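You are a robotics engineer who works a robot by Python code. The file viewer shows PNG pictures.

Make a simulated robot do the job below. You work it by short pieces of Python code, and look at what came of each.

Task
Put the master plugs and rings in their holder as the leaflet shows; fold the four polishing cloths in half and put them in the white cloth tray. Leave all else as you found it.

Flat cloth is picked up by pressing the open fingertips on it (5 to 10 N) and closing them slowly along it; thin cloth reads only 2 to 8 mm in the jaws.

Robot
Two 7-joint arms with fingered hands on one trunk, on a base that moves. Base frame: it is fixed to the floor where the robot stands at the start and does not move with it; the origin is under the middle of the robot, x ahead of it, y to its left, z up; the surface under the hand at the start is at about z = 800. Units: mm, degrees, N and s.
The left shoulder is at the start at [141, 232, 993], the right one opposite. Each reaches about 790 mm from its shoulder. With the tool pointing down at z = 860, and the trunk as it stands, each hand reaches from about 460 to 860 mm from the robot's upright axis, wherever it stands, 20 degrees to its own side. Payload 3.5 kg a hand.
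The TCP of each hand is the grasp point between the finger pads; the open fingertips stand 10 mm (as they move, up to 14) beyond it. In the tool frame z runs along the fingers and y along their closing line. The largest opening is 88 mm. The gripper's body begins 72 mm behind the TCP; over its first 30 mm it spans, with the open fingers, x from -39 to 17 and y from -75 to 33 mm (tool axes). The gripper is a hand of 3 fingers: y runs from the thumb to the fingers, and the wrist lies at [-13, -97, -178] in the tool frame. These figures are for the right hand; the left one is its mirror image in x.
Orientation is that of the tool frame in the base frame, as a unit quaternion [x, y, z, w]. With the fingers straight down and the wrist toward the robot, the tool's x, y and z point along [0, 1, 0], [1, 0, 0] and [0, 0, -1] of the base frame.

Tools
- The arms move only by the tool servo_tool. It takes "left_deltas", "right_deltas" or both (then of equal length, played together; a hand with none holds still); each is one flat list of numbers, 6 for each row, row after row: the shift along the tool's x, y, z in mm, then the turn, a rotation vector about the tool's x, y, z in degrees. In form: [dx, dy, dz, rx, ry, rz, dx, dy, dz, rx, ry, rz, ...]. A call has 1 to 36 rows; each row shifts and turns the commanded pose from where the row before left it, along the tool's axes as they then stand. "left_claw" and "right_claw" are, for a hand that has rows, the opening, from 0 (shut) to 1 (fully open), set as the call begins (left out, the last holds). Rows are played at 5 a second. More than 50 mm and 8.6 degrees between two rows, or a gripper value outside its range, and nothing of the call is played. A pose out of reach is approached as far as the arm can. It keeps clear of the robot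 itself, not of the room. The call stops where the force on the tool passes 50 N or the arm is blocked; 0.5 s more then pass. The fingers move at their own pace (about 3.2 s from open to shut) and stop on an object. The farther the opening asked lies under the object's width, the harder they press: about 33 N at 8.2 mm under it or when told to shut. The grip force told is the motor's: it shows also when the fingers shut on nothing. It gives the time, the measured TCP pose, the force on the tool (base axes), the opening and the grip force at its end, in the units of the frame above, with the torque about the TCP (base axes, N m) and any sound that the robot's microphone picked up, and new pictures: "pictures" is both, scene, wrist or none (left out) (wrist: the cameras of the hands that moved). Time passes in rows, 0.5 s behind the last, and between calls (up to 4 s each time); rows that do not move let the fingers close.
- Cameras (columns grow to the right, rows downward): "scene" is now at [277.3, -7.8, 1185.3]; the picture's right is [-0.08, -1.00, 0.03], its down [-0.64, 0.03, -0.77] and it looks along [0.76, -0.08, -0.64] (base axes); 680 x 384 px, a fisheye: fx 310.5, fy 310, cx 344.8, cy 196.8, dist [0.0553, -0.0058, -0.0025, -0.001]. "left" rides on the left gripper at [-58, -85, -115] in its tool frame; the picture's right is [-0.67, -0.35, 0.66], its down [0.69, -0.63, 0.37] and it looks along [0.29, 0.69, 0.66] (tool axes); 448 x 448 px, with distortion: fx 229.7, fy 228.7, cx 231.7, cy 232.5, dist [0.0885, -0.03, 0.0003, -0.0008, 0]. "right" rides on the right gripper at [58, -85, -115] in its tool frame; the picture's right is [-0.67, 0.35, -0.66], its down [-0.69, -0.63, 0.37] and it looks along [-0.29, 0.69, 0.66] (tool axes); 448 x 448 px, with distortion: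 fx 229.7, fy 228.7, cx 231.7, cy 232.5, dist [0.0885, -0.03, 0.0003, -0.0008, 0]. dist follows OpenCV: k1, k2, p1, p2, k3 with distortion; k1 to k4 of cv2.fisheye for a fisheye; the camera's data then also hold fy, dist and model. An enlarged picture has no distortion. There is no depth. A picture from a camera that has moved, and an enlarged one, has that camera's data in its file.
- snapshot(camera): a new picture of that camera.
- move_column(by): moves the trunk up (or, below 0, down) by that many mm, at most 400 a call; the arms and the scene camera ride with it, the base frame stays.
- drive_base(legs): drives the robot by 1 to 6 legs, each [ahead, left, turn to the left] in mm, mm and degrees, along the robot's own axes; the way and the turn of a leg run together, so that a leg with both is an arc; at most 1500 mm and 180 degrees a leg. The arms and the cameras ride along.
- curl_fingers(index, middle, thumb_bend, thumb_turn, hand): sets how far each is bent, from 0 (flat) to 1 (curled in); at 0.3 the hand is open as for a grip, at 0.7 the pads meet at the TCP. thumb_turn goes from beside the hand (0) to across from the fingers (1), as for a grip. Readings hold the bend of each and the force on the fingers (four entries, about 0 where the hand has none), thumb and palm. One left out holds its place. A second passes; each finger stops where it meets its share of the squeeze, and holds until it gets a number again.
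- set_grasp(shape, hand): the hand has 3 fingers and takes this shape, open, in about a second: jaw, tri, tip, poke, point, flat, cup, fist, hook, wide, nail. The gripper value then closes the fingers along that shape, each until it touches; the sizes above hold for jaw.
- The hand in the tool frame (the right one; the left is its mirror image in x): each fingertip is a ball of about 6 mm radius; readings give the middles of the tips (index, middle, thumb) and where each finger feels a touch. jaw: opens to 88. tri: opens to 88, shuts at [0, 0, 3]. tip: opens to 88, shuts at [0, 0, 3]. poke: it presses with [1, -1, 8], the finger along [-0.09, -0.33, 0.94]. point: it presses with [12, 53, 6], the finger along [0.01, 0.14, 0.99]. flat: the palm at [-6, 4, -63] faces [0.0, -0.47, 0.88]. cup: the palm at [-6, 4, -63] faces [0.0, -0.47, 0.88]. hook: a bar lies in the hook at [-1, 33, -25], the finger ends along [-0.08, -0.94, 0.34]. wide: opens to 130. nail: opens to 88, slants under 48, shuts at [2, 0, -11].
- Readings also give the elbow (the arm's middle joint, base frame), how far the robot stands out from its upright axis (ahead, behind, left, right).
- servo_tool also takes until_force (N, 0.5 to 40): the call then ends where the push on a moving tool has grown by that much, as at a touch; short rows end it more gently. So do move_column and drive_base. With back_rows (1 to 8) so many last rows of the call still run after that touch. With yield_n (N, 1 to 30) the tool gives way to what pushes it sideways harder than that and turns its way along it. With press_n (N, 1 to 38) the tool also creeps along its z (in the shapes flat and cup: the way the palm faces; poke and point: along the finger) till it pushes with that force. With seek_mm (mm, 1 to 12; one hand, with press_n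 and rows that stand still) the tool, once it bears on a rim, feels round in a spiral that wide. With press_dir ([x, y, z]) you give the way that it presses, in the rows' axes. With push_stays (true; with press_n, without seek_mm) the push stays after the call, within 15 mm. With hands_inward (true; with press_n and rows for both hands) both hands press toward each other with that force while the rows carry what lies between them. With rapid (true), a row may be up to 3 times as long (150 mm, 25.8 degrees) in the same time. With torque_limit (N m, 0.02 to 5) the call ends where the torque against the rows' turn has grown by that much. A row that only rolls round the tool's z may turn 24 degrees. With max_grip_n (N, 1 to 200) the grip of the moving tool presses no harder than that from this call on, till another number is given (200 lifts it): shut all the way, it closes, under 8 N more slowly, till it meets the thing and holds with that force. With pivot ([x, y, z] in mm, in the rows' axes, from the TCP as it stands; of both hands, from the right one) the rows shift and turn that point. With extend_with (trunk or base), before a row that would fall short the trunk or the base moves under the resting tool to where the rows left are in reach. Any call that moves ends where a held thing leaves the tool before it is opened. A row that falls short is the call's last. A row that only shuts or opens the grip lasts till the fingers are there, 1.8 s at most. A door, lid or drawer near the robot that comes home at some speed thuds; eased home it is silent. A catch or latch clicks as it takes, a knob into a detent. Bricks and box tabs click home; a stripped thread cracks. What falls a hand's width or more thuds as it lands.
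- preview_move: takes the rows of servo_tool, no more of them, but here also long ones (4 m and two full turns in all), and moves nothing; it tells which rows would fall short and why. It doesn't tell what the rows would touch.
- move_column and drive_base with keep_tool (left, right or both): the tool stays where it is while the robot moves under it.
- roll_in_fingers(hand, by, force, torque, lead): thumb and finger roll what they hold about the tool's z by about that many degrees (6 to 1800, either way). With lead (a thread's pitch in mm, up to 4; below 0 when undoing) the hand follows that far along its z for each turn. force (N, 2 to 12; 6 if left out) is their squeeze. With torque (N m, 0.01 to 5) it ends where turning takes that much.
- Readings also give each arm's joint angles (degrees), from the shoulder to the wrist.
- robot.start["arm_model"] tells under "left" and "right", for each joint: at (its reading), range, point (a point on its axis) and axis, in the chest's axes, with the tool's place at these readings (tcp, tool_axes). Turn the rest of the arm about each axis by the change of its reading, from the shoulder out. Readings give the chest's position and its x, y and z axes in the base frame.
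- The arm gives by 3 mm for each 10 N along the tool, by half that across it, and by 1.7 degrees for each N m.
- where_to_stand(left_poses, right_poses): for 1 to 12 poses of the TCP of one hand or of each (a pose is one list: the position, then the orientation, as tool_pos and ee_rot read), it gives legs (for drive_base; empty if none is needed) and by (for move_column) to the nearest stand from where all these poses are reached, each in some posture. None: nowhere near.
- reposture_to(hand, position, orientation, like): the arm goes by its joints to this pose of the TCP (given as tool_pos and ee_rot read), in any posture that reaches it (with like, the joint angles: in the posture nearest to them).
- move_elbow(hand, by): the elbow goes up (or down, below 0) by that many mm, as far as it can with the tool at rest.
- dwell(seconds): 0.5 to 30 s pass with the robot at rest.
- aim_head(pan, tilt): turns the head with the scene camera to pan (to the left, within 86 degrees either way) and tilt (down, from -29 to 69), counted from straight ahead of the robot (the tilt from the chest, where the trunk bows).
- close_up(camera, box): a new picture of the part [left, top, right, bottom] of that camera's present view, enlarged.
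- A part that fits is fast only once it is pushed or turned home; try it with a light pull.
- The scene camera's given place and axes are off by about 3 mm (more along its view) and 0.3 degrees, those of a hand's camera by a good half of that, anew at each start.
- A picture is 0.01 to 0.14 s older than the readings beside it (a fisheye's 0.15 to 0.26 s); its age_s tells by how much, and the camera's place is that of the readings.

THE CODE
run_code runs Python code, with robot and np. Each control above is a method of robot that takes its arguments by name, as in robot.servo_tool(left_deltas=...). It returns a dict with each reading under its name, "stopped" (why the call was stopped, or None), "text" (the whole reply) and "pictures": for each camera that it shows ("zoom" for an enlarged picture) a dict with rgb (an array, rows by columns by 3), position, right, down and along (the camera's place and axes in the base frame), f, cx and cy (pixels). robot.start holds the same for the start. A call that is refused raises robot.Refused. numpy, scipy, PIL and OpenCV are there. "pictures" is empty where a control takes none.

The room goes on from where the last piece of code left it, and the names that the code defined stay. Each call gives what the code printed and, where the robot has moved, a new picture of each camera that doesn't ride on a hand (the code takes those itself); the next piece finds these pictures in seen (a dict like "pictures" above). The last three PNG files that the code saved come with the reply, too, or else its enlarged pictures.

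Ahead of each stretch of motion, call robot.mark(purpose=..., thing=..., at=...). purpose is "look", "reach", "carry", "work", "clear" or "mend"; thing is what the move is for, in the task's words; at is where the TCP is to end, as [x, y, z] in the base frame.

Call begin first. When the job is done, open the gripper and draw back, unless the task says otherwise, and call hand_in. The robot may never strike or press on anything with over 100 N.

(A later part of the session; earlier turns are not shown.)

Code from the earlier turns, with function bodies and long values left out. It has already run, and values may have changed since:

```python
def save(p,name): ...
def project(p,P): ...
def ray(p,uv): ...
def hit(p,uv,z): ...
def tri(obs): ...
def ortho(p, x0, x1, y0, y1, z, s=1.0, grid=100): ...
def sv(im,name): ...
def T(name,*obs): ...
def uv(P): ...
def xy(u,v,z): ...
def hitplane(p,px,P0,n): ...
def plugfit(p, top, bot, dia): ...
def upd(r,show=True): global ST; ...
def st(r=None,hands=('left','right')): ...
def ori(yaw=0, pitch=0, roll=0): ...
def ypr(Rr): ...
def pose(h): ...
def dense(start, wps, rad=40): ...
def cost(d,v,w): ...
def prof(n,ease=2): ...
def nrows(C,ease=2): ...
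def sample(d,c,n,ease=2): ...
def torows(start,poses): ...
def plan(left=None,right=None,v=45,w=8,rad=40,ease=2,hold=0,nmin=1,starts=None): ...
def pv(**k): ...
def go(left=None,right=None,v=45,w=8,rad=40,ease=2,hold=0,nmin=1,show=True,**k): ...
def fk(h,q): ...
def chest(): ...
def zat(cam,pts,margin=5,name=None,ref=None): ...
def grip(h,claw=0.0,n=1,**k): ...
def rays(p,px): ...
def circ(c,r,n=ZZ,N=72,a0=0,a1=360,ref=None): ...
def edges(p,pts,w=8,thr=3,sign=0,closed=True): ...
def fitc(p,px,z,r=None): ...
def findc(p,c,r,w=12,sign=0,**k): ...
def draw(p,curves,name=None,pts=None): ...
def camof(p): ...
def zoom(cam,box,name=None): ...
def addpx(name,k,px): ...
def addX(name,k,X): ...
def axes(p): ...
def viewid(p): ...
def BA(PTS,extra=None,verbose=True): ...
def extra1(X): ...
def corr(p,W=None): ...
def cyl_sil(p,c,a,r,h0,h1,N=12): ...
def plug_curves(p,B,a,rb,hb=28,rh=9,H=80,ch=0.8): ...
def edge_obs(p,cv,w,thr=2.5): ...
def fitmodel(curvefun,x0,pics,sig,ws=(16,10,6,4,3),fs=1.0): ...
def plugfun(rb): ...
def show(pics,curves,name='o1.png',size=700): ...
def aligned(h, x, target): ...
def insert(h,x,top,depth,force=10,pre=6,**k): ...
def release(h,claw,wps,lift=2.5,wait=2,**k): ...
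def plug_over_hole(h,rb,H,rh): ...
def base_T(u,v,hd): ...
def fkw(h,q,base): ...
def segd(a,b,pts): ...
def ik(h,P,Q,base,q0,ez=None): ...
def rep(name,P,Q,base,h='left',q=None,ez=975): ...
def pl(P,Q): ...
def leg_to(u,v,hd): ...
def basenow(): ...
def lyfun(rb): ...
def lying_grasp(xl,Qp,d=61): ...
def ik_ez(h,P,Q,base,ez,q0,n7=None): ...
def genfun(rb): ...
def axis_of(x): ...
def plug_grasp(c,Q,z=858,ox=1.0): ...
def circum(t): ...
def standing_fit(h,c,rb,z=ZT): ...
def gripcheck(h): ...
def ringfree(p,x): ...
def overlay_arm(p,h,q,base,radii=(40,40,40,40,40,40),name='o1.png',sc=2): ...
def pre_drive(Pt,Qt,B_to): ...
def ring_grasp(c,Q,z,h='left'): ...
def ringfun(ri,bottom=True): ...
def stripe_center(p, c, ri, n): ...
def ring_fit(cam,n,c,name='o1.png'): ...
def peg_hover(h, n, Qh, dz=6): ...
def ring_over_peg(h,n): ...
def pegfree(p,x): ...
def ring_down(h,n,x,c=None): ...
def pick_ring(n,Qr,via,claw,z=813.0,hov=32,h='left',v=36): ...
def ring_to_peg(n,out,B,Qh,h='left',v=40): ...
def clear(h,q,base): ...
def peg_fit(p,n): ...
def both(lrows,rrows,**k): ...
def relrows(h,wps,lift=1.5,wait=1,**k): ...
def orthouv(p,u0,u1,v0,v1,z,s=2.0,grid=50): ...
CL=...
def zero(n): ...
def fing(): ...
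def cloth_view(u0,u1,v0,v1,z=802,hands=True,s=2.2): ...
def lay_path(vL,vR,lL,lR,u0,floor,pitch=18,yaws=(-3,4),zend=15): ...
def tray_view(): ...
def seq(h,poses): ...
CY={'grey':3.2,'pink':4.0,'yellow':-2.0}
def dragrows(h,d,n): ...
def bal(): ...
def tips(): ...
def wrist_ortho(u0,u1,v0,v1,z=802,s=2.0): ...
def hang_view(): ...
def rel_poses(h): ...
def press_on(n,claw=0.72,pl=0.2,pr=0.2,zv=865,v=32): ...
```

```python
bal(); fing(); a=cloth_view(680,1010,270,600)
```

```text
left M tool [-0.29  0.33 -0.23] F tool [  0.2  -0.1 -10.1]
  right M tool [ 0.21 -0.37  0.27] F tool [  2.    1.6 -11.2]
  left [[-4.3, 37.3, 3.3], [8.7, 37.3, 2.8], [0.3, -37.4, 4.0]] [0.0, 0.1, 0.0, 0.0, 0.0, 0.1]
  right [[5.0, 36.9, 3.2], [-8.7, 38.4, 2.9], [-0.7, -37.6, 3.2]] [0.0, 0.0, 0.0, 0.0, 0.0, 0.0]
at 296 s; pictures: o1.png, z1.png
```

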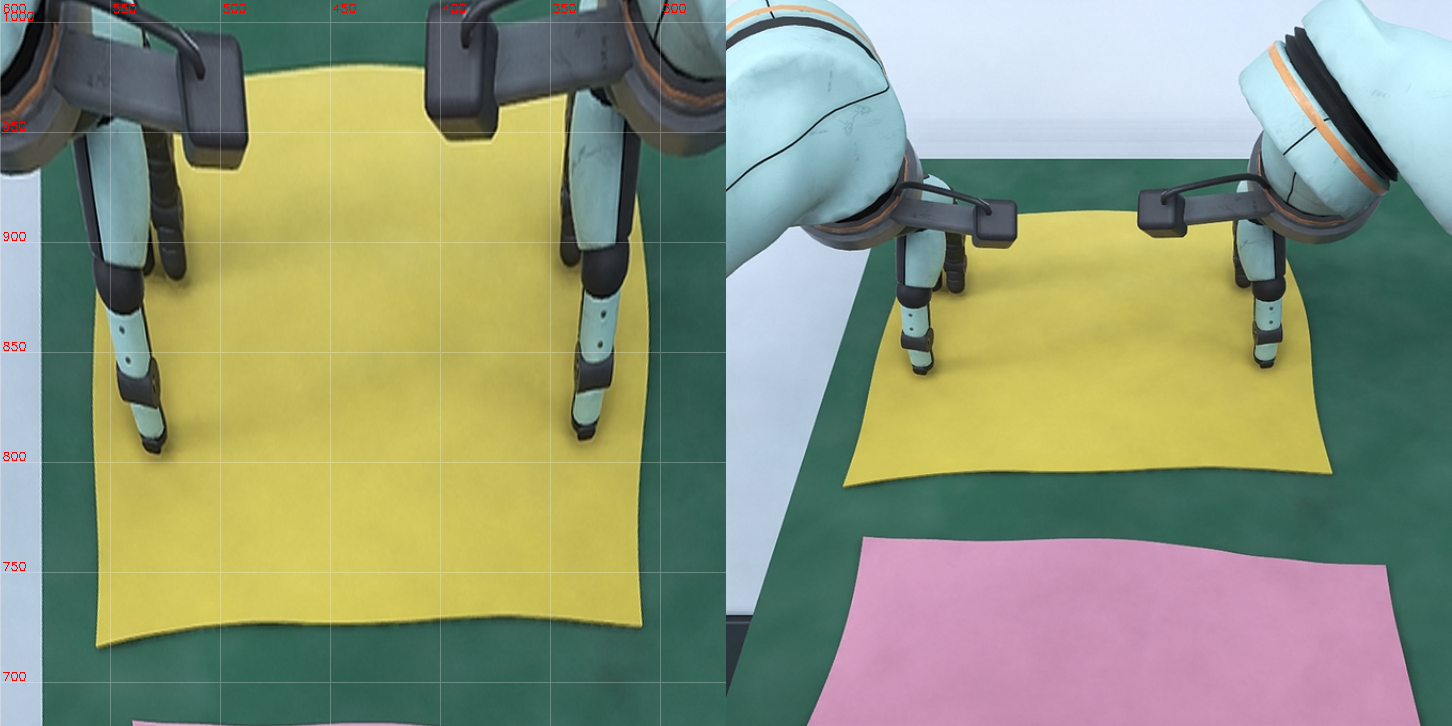

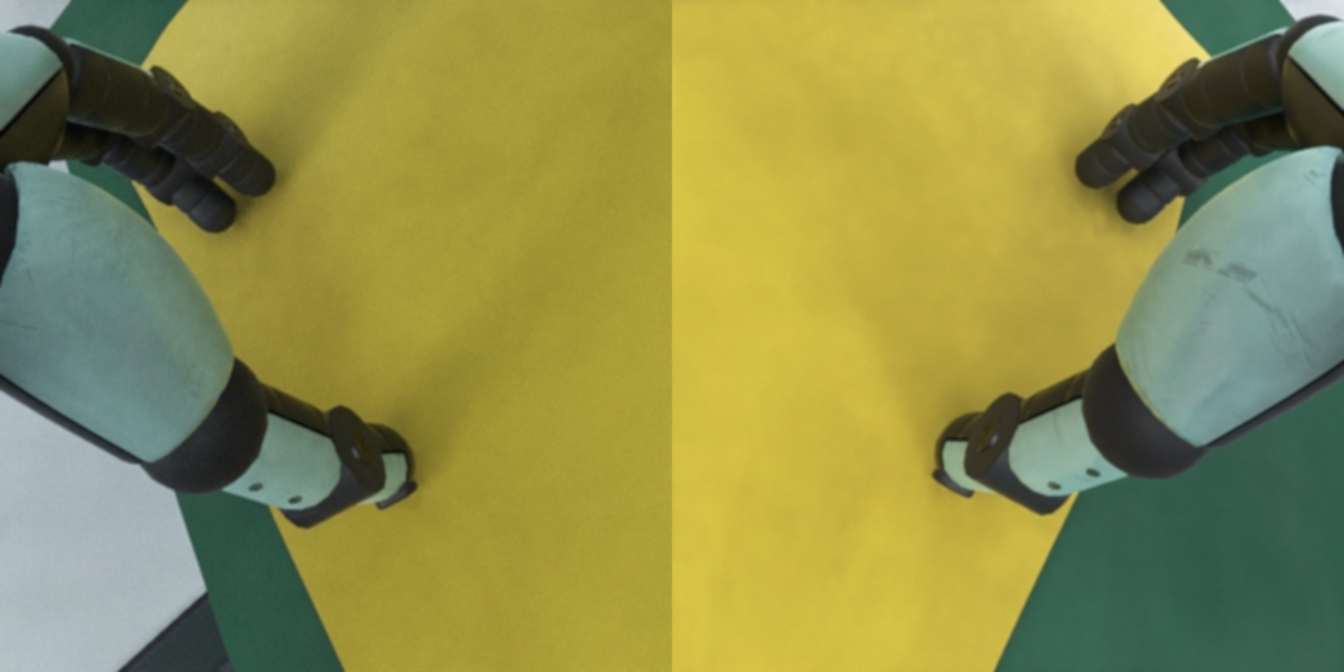

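```python
r=both(zero(12),zero(12),press_n=8,max_grip_n=12,left_claw=0,right_claw=0); tips()
if not r['stopped']:
    r=both(zero(4),zero(4),press_n=3,max_grip_n=14); tips()
```

```text
t 299.5 stopped: stopped in row 5 (left hand): the held thing left the tool; the commanded pose is now the measured one base [-36.4, 418.9, 15.2] chest [46.1, 441.1, 985.1]
  left [682.7 730.9 810.7] uv [850.5 526.3 810.7] ypr [-3.6  1.3 -0.1] F [-0.2, -0.6, 3.3] w 16.9 g 0.0 elb [511. 706. 940.] q [94.8, 35.5, -48.3, 60.3, 71.6, -84.1, 62.0]
  right [737.6 549.1 809.4] uv [855.8 336.5 809.4] ypr [ 0.8  0.9 -0. ] F [-1.1, 2.1, 0.3] w 20.2 g 12.5 elb [ 518.  156. 1018.] q [113.6, 34.8, -88.6, 53.2, -123.9, 65.8, -146.7]
  TEXT: ["left joints allow a turn about the tool's z of: [50.0, -50.0]", "right joints allow a turn about the tool's z of: [40.0, -10.0]", 'stopped in row 5 (left hand): the held thing left the tool; the commanded pose is now the measured one']
  left [[858.1, 520.9, 807.0], [881.6, 534.2, 808.4], [841.2, 526.7, 808.8]] [0.67, 0.47, 0.67, 1.0]
  right [[862.9, 341.0, 808.7], [875.9, 328.5, 808.1], [850.5, 337.7, 810.0]] [0.71, 0.58, 0.64, 1.0]
at 300 s; pictures: scene
```

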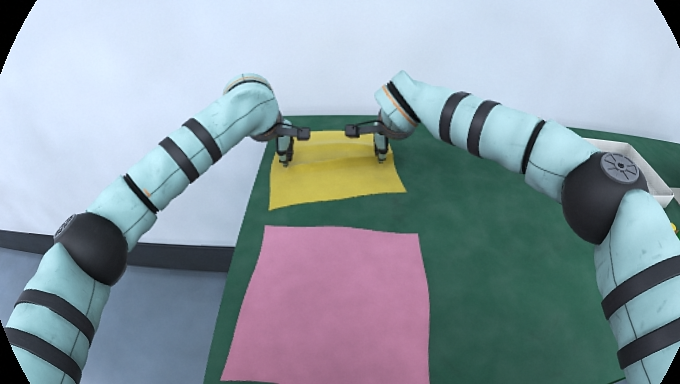

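```python
a=cloth_view(680,1010,270,600); wrist_ortho(720,1010,270,600)
```

```text
at 301 s; pictures: o1.png, z1.png, w1.png
```

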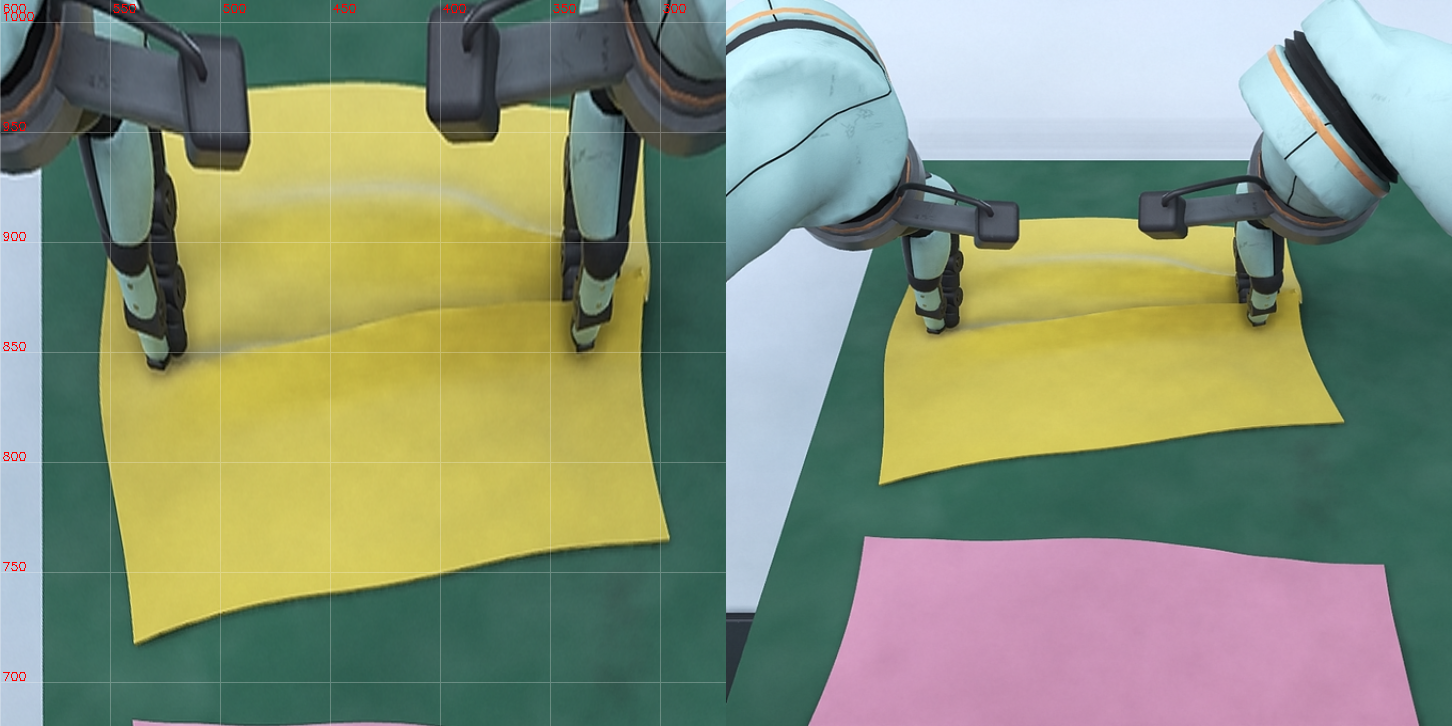

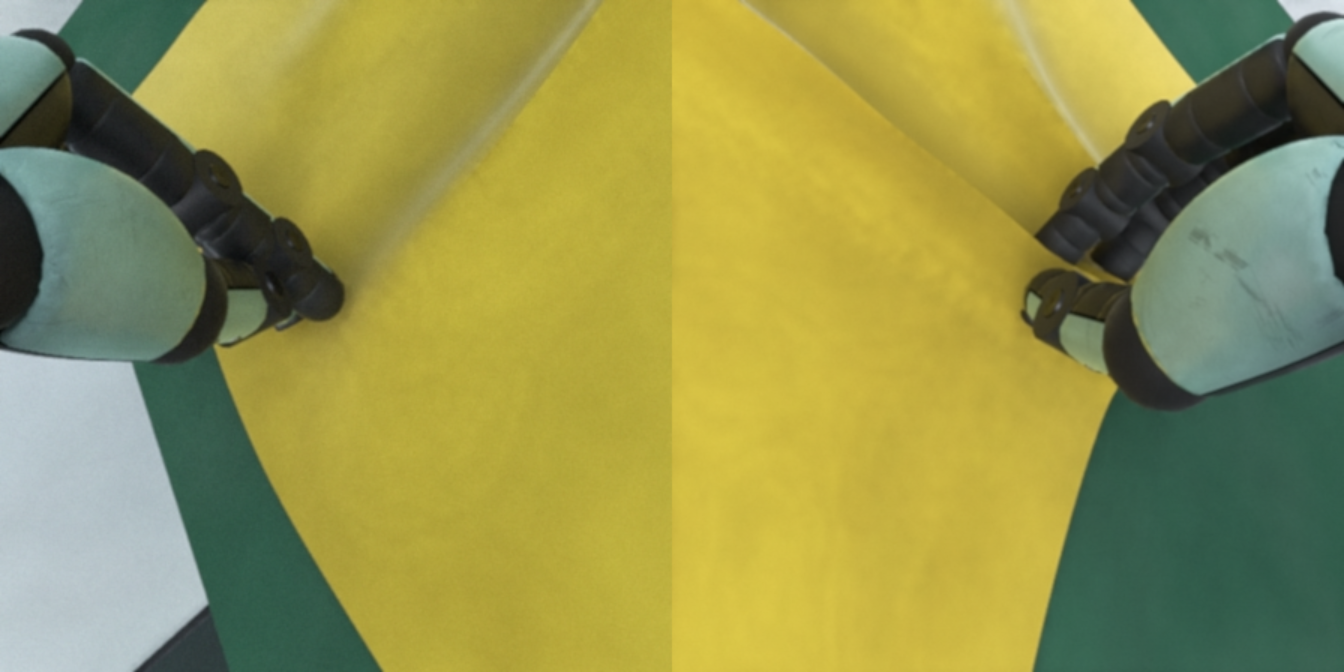

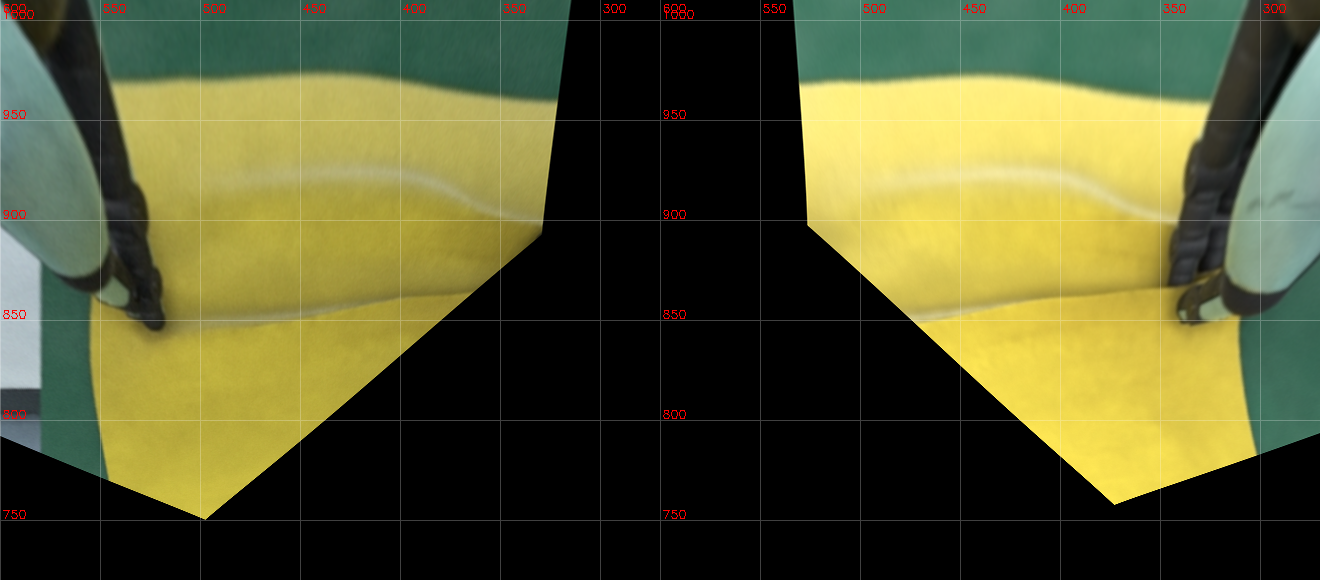

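```python
robot.mark(purpose='mend',thing='yellow polishing cloth',at=list(xy(846,525,810)))
PL,Ql=pose('left'); QL=ori(-2.5,1.3,1.0)
Lp=[(PL+[0,0,5],Ql),(PL+[0,0,9],Ql)]+[(xy(850-4*s,526-s,820),ori(-3.5+s,1.3,s)) for s in np.linspace(0.2,1,7)]+[(xy(846,525,z),QL) for z in(818,815.5,813)]
r=upd(robot.servo_tool(left_deltas=[float(t) for t in seq('left',Lp)],left_claw=0.72))
r=upd(robot.servo_tool(left_deltas=zero(4),press_n=7)); tips(); bal()
```

```text
t 304.0 stopped: None base [-36.3, 419.0, 15.2] chest [45.4, 441.2, 985.5]
  left [679.5 728.1 811.3] uv [846.6 524.5 811.3] ypr [-2.7  1.1  0.7] F [-0.6, -1.6, 0.4] w 65.3 g 0.1 elb [511. 704. 941.] q [94.9, 35.2, -48.7, 60.9, 71.3, -86.1, 64.3]
  right [738.2 548.9 810.9] uv [856.3 336.1 810.9] ypr [ 0.6  0.9 -0. ] F [-2.1, 2.3, 3.8] w 8.1 g 11.8 elb [ 518.  157. 1018.] q [113.6, 34.6, -88.4, 52.6, -123.5, 65.8, -147.2]
  TEXT: ["left joints allow a turn about the tool's z of: [50.0, -50.0]"]
t 304.9 stopped: None base [-36.3, 419.0, 15.2] chest [44.6, 440.8, 985.7]
  left [679.4 728.1 810. ] uv [846.5 524.5 810. ] ypr [-2.6  1.1  0.7] F [0.2, -0.8, 7.0] w 61.4 g 0.0 elb [511. 703. 940.] q [94.8, 35.0, -48.7, 60.6, 71.0, -85.7, 64.1]
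  right [737.9 548.6 811.1] uv [855.9 335.9 811.1] ypr [ 0.6  0.9 -0. ] F [-1.7, 2.5, 3.0] w 8.1 g 11.7 elb [ 518.  157. 1018.] q [113.5, 34.5, -88.4, 52.4, -123.5, 65.7, -147.3]
  TEXT: ["left joints allow a turn about the tool's z of: [50.0, -50.0]"]
  left [[882.6, 518.0, 807.4], [883.6, 531.9, 807.5], [807.6, 526.6, 807.0]] [0.41, 0.42, 0.43, 0.99]
  right [[861.6, 341.5, 807.7], [869.7, 327.7, 809.2], [850.7, 336.7, 809.9]] [0.7, 0.65, 0.67, 1.0]
  left M tool [-0.04  0.24 -0.03] F tool [-0.7  0.1 -7. ]
  right M tool [ 0.17 -0.33  0.16] F tool [ 2.9 -0.9 -3. ]
at 305 s; pictures: scene
```

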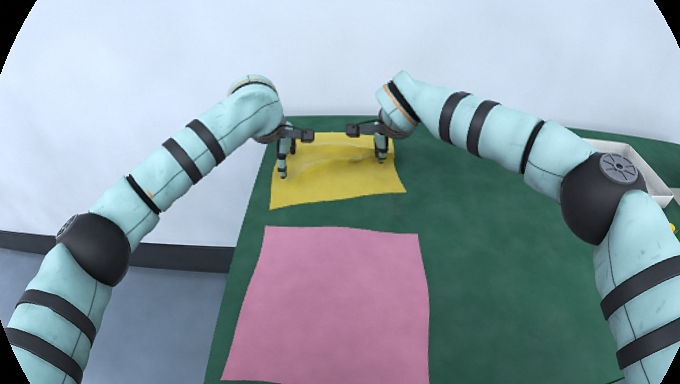

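```python
a=cloth_view(680,1010,270,600)
```

```text
at 305 s; pictures: o1.png, z1.png
```

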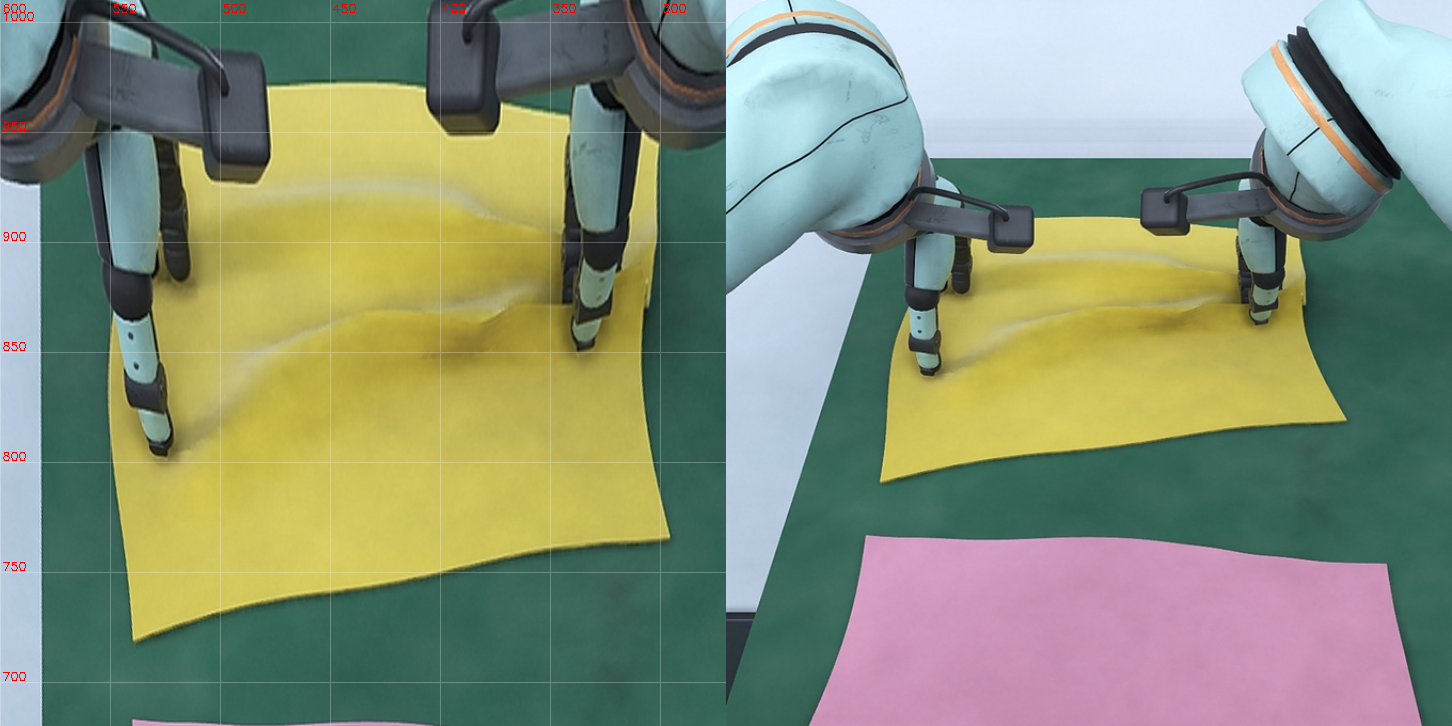

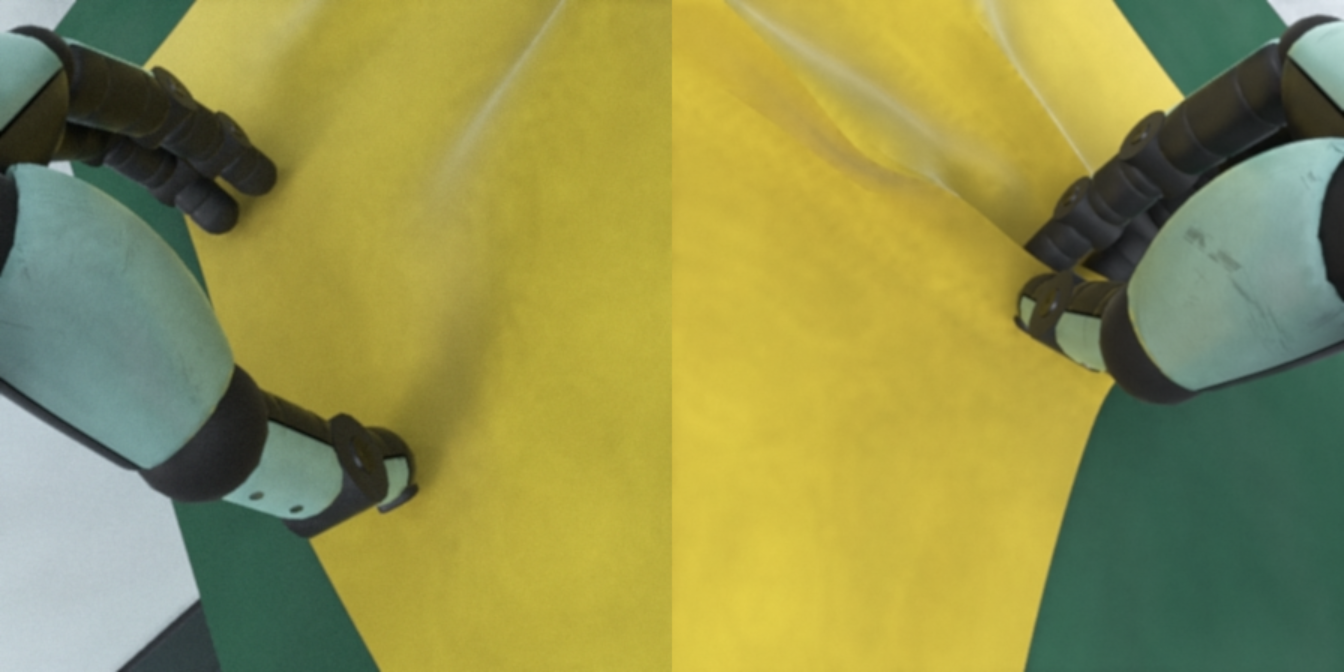

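```python
robot.mark(purpose='work',thing='yellow polishing cloth',at=list(xy(868,524,810)))
r=upd(robot.servo_tool(left_deltas=[0.,2.0,0,0,0,0]*11+zero(2),left_claw=0,press_n=7,max_grip_n=17)); tips()
if not r['stopped']:
    r=both(zero(4),zero(4),press_n=3,max_grip_n=14); tips()
```

```text
t 308.2 stopped: stopped in row 13 (left hand): the held thing left the tool; the commanded pose is now the measured one base [-36.3, 419.0, 15.2] chest [45.9, 441.1, 985.3]
  left [701.6 733.9 810.9] uv [869.5 524.3 810.9] ypr [-2.6  0.8  0.8] F [0.4, 0.1, 1.3] w 14.0 g 0.0 elb [517. 677. 950.] q [98.1, 31.0, -48.4, 49.3, 70.3, -81.4, 57.0]
  right [738.4 549.  811.2] uv [856.5 336.2 811.2] ypr [0.6 0.8 0. ] F [-3.1, 1.6, 1.9] w 8.1 g 11.9 elb [ 518.  157. 1018.] q [113.7, 34.6, -88.4, 52.6, -123.5, 65.9, -147.3]
  TEXT: ["left joints allow a turn about the tool's z of: [40.0, -40.0]", 'stopped in row 13 (left hand): the held thing left the tool; the commanded pose is now the measured one']
  left [[876.0, 518.9, 807.1], [877.2, 532.7, 807.0], [846.3, 525.1, 808.0]] [0.68, 0.69, 0.56, 1.0]
  right [[862.2, 341.8, 807.8], [870.3, 328.0, 809.3], [851.3, 336.9, 810.0]] [0.7, 0.65, 0.67, 1.0]
at 308 s; pictures: scene
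```

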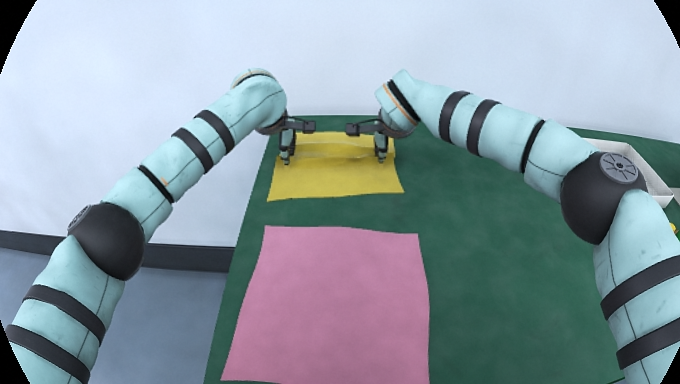

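```python
a=cloth_view(680,1010,270,600); wrist_ortho(720,1010,270,600)
```

```text
at 308 s; pictures: o1.png, z1.png, w1.png
```

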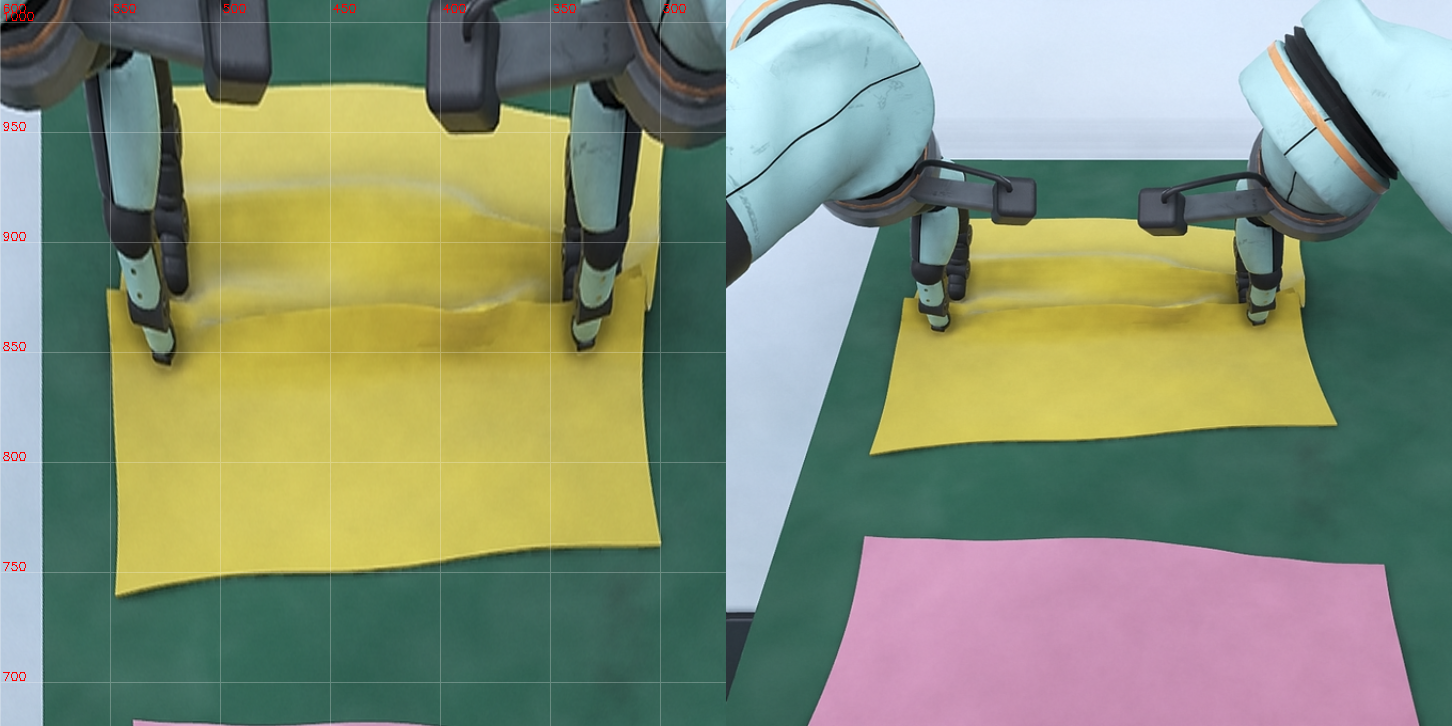

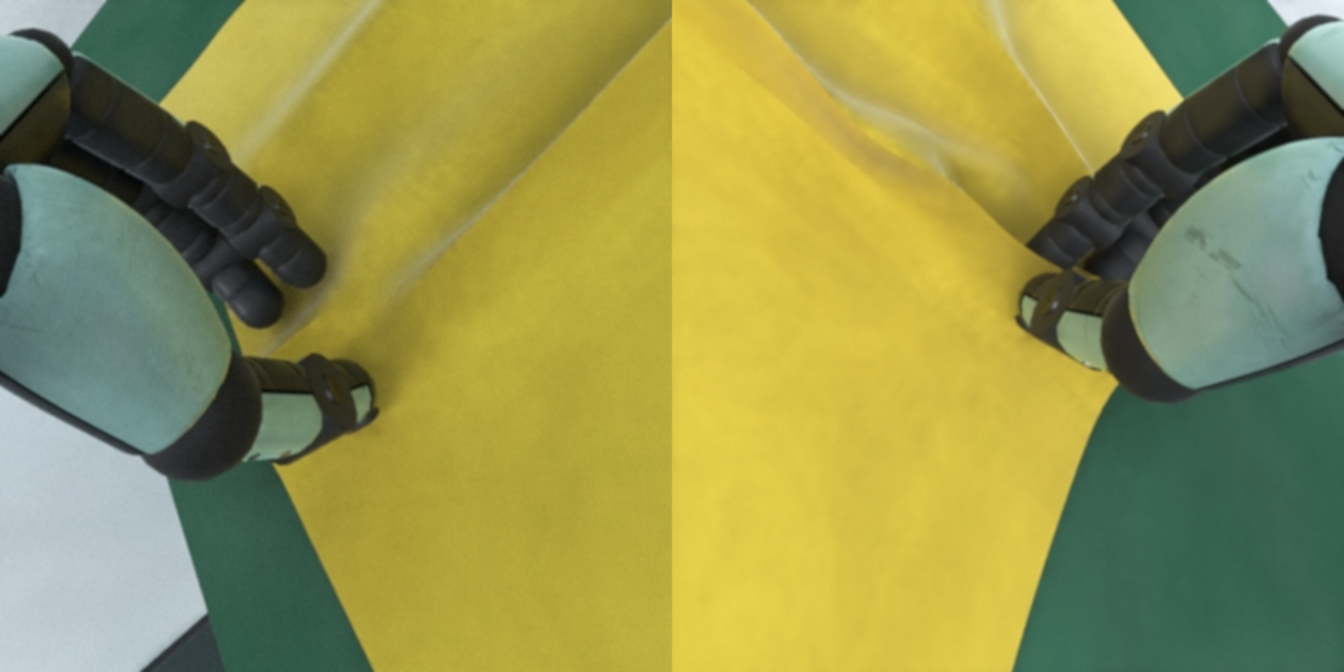

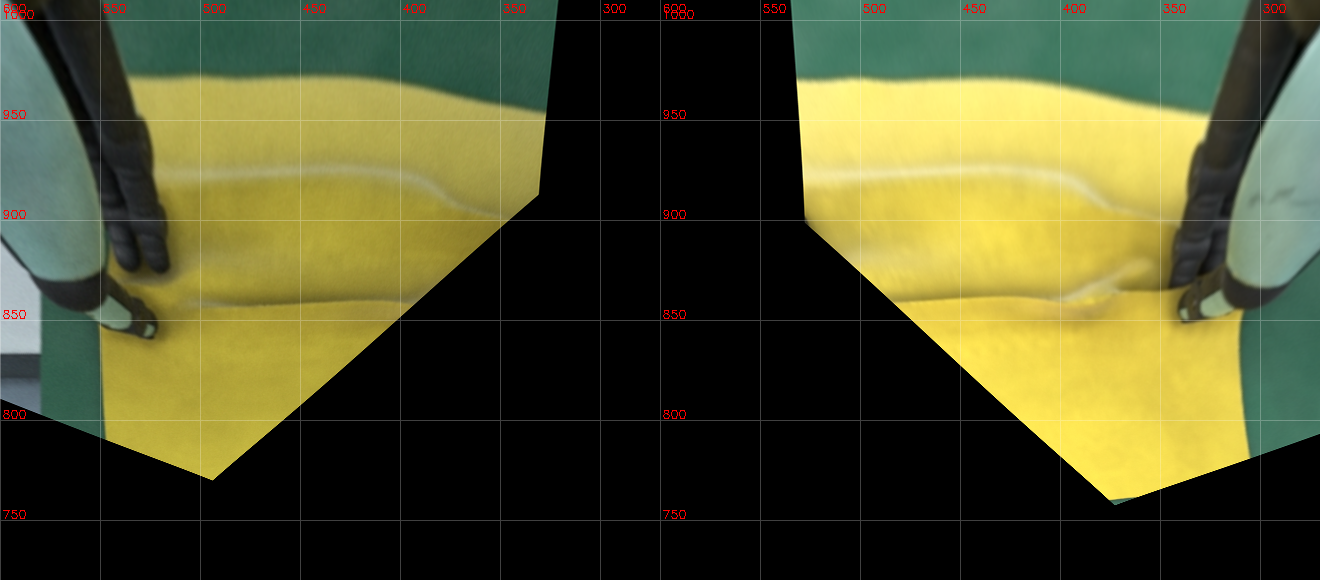

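```python
r=upd(robot.servo_tool(left_deltas=zero(3),press_n=7))
r=upd(robot.servo_tool(left_deltas=zero(3),left_claw=0,press_n=7,max_grip_n=16)); tips()
```

```text
t 309.3 stopped: None base [-36.3, 419.0, 15.2] chest [44.7, 440.6, 985.6]
  left [700.4 733.1 810.1] uv [868.1 523.8 810.1] ypr [-2.7  0.8  0.8] F [-2.1, -0.4, 7.3] w 1.4 g 16.9 elb [517. 677. 949.] q [98.0, 30.9, -48.4, 49.3, 70.2, -81.3, 57.0]
  right [737.9 548.7 811.5] uv [855.9 336.  811.5] ypr [ 0.6  0.9 -0. ] F [-2.0, 2.1, 1.1] w 7.9 g 11.7 elb [ 518.  157. 1018.] q [113.6, 34.5, -88.4, 52.3, -123.4, 65.8, -147.4]
  TEXT: ["left joints allow a turn about the tool's z of: [40.0, -40.0]"]
t 310.2 stopped: None base [-36.3, 419.0, 15.2] chest [44.7, 440.7, 985.6]
  left [700.6 733.3 810.4] uv [868.4 524.  810.4] ypr [-2.7  0.8  0.8] F [-2.4, 0.1, 6.5] w 0.3 g 15.6 elb [517. 677. 949.] q [98.0, 30.8, -48.4, 49.1, 70.2, -81.3, 56.9]
  right [737.9 548.8 811.4] uv [856.  336.1 811.4] ypr [ 0.6  0.9 -0. ] F [-1.9, 2.1, 1.6] w 7.9 g 12.1 elb [ 518.  158. 1018.] q [113.6, 34.5, -88.4, 52.3, -123.4, 65.8, -147.4]
  TEXT: ["left joints allow a turn about the tool's z of: [40.0, -40.0]"]
  left [[865.6, 519.1, 808.0], [865.0, 531.2, 808.8], [855.1, 524.6, 808.3]] [0.72, 0.73, 0.62, 1.0]
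  right [[861.7, 341.7, 808.0], [869.8, 327.9, 809.5], [850.8, 336.9, 810.2]] [0.7, 0.65, 0.68, 1.0]
at 310 s; pictures: scene
```

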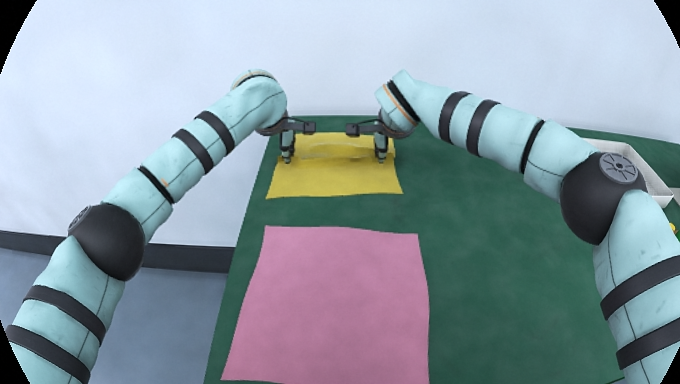

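```python
a=cloth_view(680,1010,270,600)
```

```text
at 310 s; pictures: o1.png, z1.png
```

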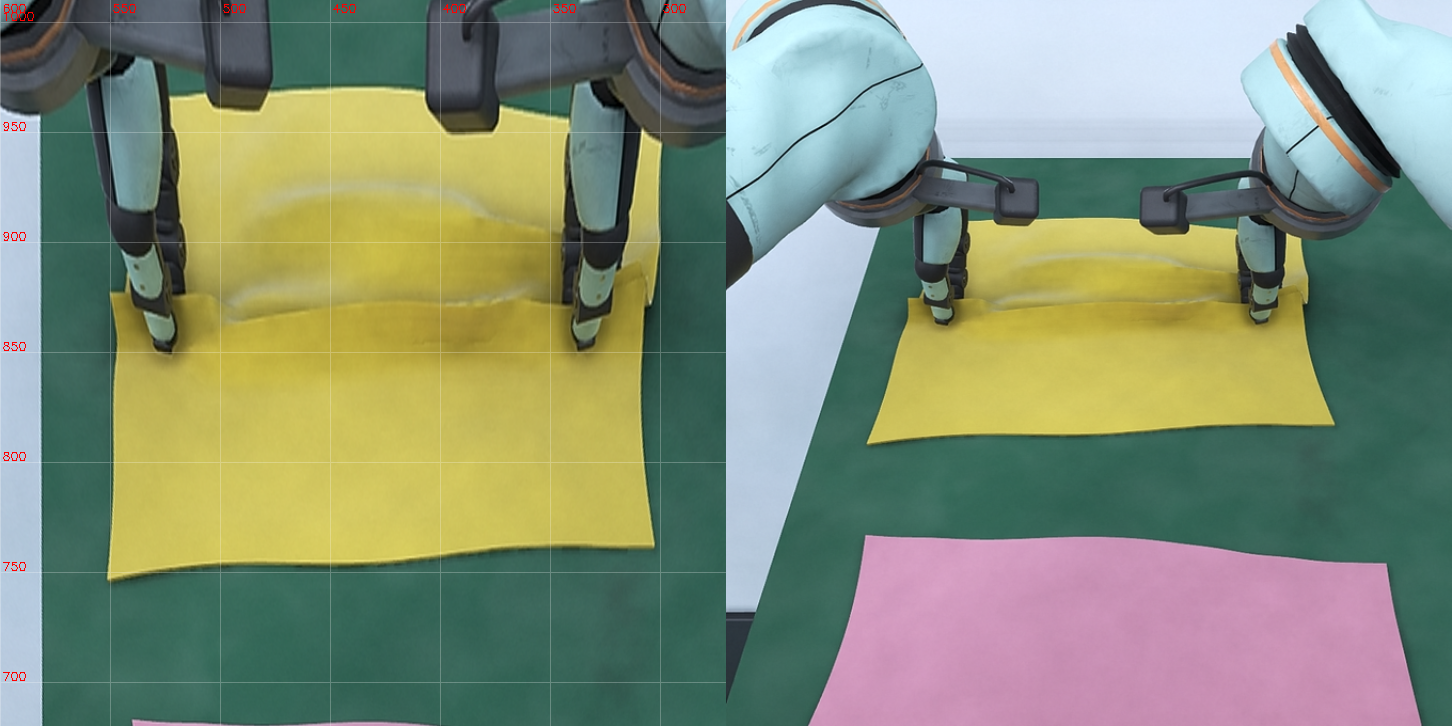

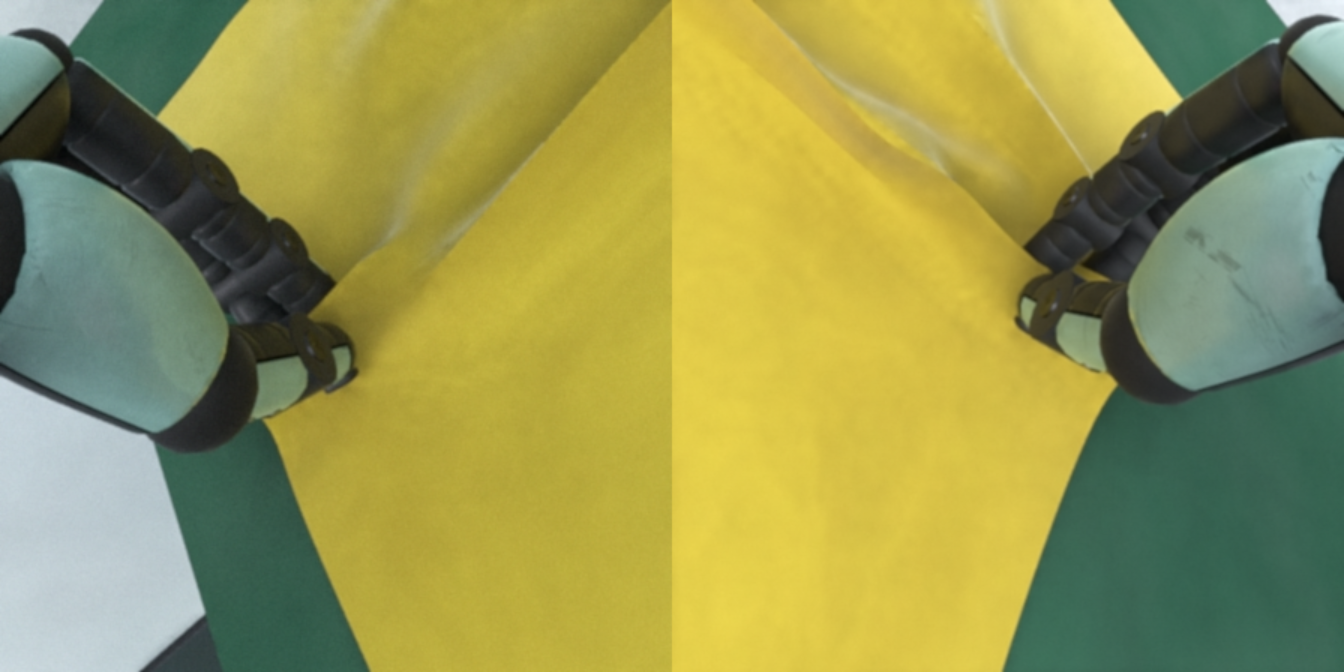

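```python
robot.mark(purpose='carry',thing='yellow polishing cloth',at=list(xy(858,522,868)))
r=go(left=[(xy(861,523.5,868),ori(-3,1.5,0.5))],right=[(xy(856,337,868),ori(1,1.5))],v=12,max_grip_n=14); tips()
```

```text
t 312.8 stopped: None base [-36.3, 419.0, 15.2] chest [46.5, 441.1, 985.4]
  left [694.2 731.3 865.3] uv [861.7 523.7 865.3] ypr [-3.   1.6  0.6] F [-0.2, -1.3, 0.5] w 0.0 g 14.0 elb [518. 685. 971.] q [101.1, 33.5, -45.7, 53.8, 74.0, -89.0, 59.9]
  right [737.3 549.1 866.2] uv [855.5 336.6 866.2] ypr [ 0.7  1.4 -0.1] F [0.5, 1.1, -1.0] w 5.9 g 13.6 elb [ 514.  157. 1048.] q [119.0, 36.2, -88.3, 52.8, -121.1, 70.5, -151.3]
  TEXT: ["left joints allow a turn about the tool's z of: [50.0, -40.0]", "right joints allow a turn about the tool's z of: [40.0, -10.0]"]
  left [[858.9, 518.9, 862.9], [860.0, 531.0, 862.7], [848.7, 523.2, 863.2]] [0.72, 0.72, 0.63, 1.0]
  right [[861.1, 341.1, 862.5], [867.0, 327.2, 865.2], [850.4, 336.0, 865.2]] [0.69, 0.66, 0.69, 1.0]
at 313 s; pictures: scene
```

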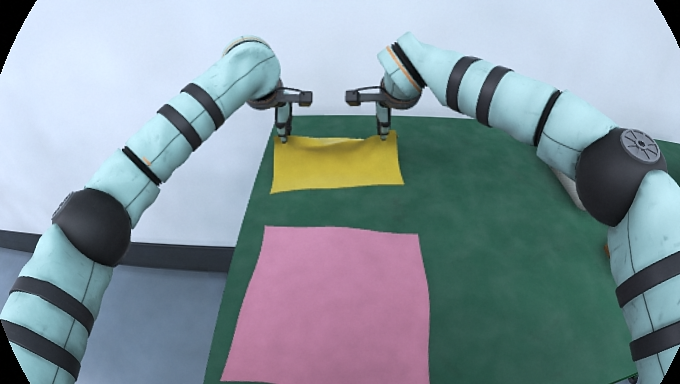

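```python
a=cloth_view(680,1010,270,600)
```

```text
at 315 s; pictures: o1.png, z1.png
```

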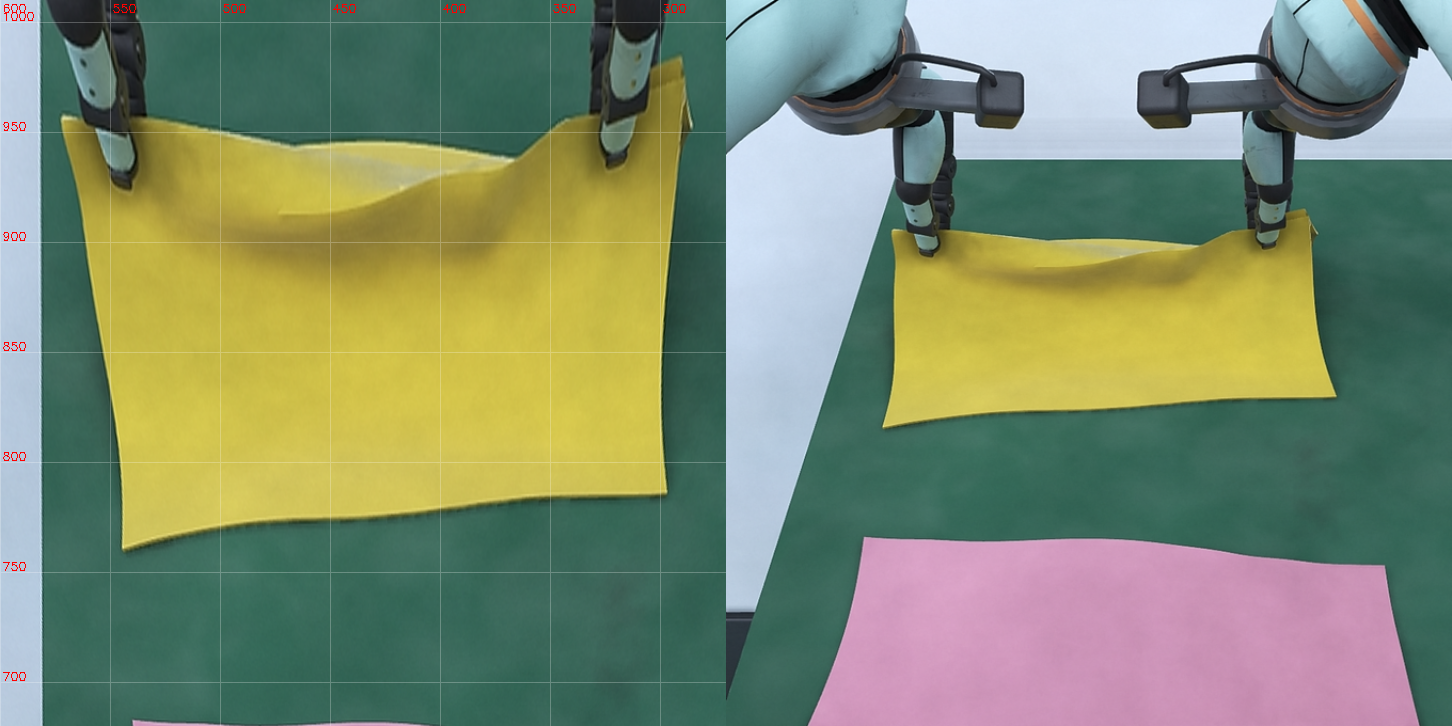

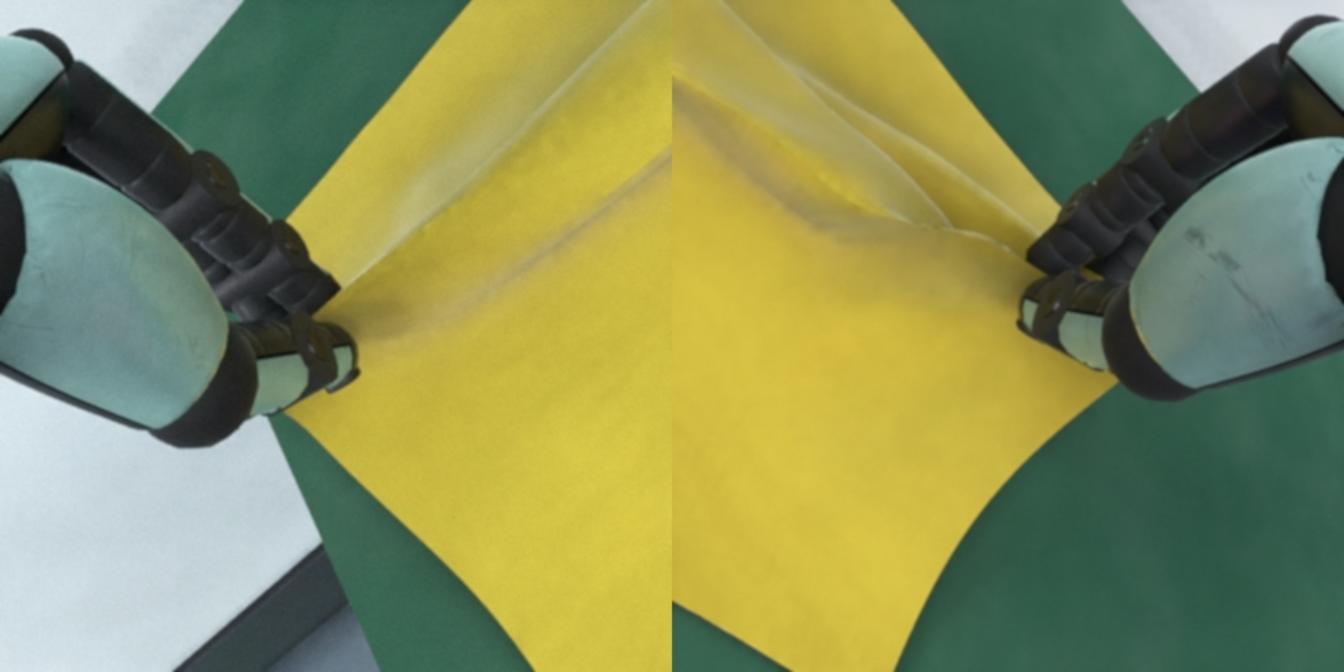

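```python
robot.mark(purpose='carry',thing='yellow polishing cloth',at=list(xy(835,478,990)))
w=dict(left=[(xy(858,524,945),ori(-3,2.5),35),(xy(835,478,990),ori(-3,4))],right=[(xy(856,334,945),ori(2,2.5),35),(xy(835,287.5,990),ori(3.5,4))])
t=robot.preview_move(**plan(**w,v=22))['text'].split('\n')[0]; print(t); assert t.startswith('every')
r=go(**w,v=22)
```

```text
every row is in reach
t 317.7 stopped: None base [-36.3, 419.0, 15.2] chest [46.4, 441.0, 985.3]
  left [680.6 680.2 989.6] uv [835.1 478.  989.6] ypr [-3.   3.8  0.1] F [0.4, -0.4, -0.5] w 0.0 g 13.8 elb [ 517.  652. 1035.] q [113.8, 30.5, -42.4, 52.5, 80.4, -103.7, 67.5]
  right [731.3 495.4 990.4] uv [835.6 286.3 990.4] ypr [3.7 4.2 0.2] F [-0.6, 1.9, -1.8] w 5.9 g 14.4 elb [ 486.  107. 1111.] q [128.9, 48.4, -86.9, 60.0, -116.1, 77.4, -162.3]
  TEXT: ["left joints allow a turn about the tool's z of: [50.0, -40.0]", "right joints allow a turn about the tool's z of: [50.0, 0.0]"]
at 318 s; pictures: scene
```

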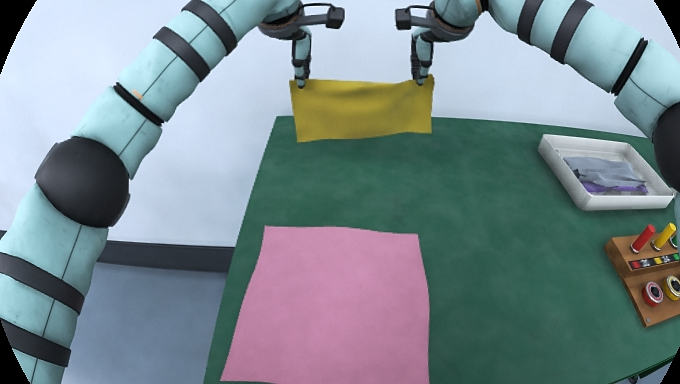

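```python
hang_view()
```

```text
at 319 s; pictures: o1.png, z1.png
```

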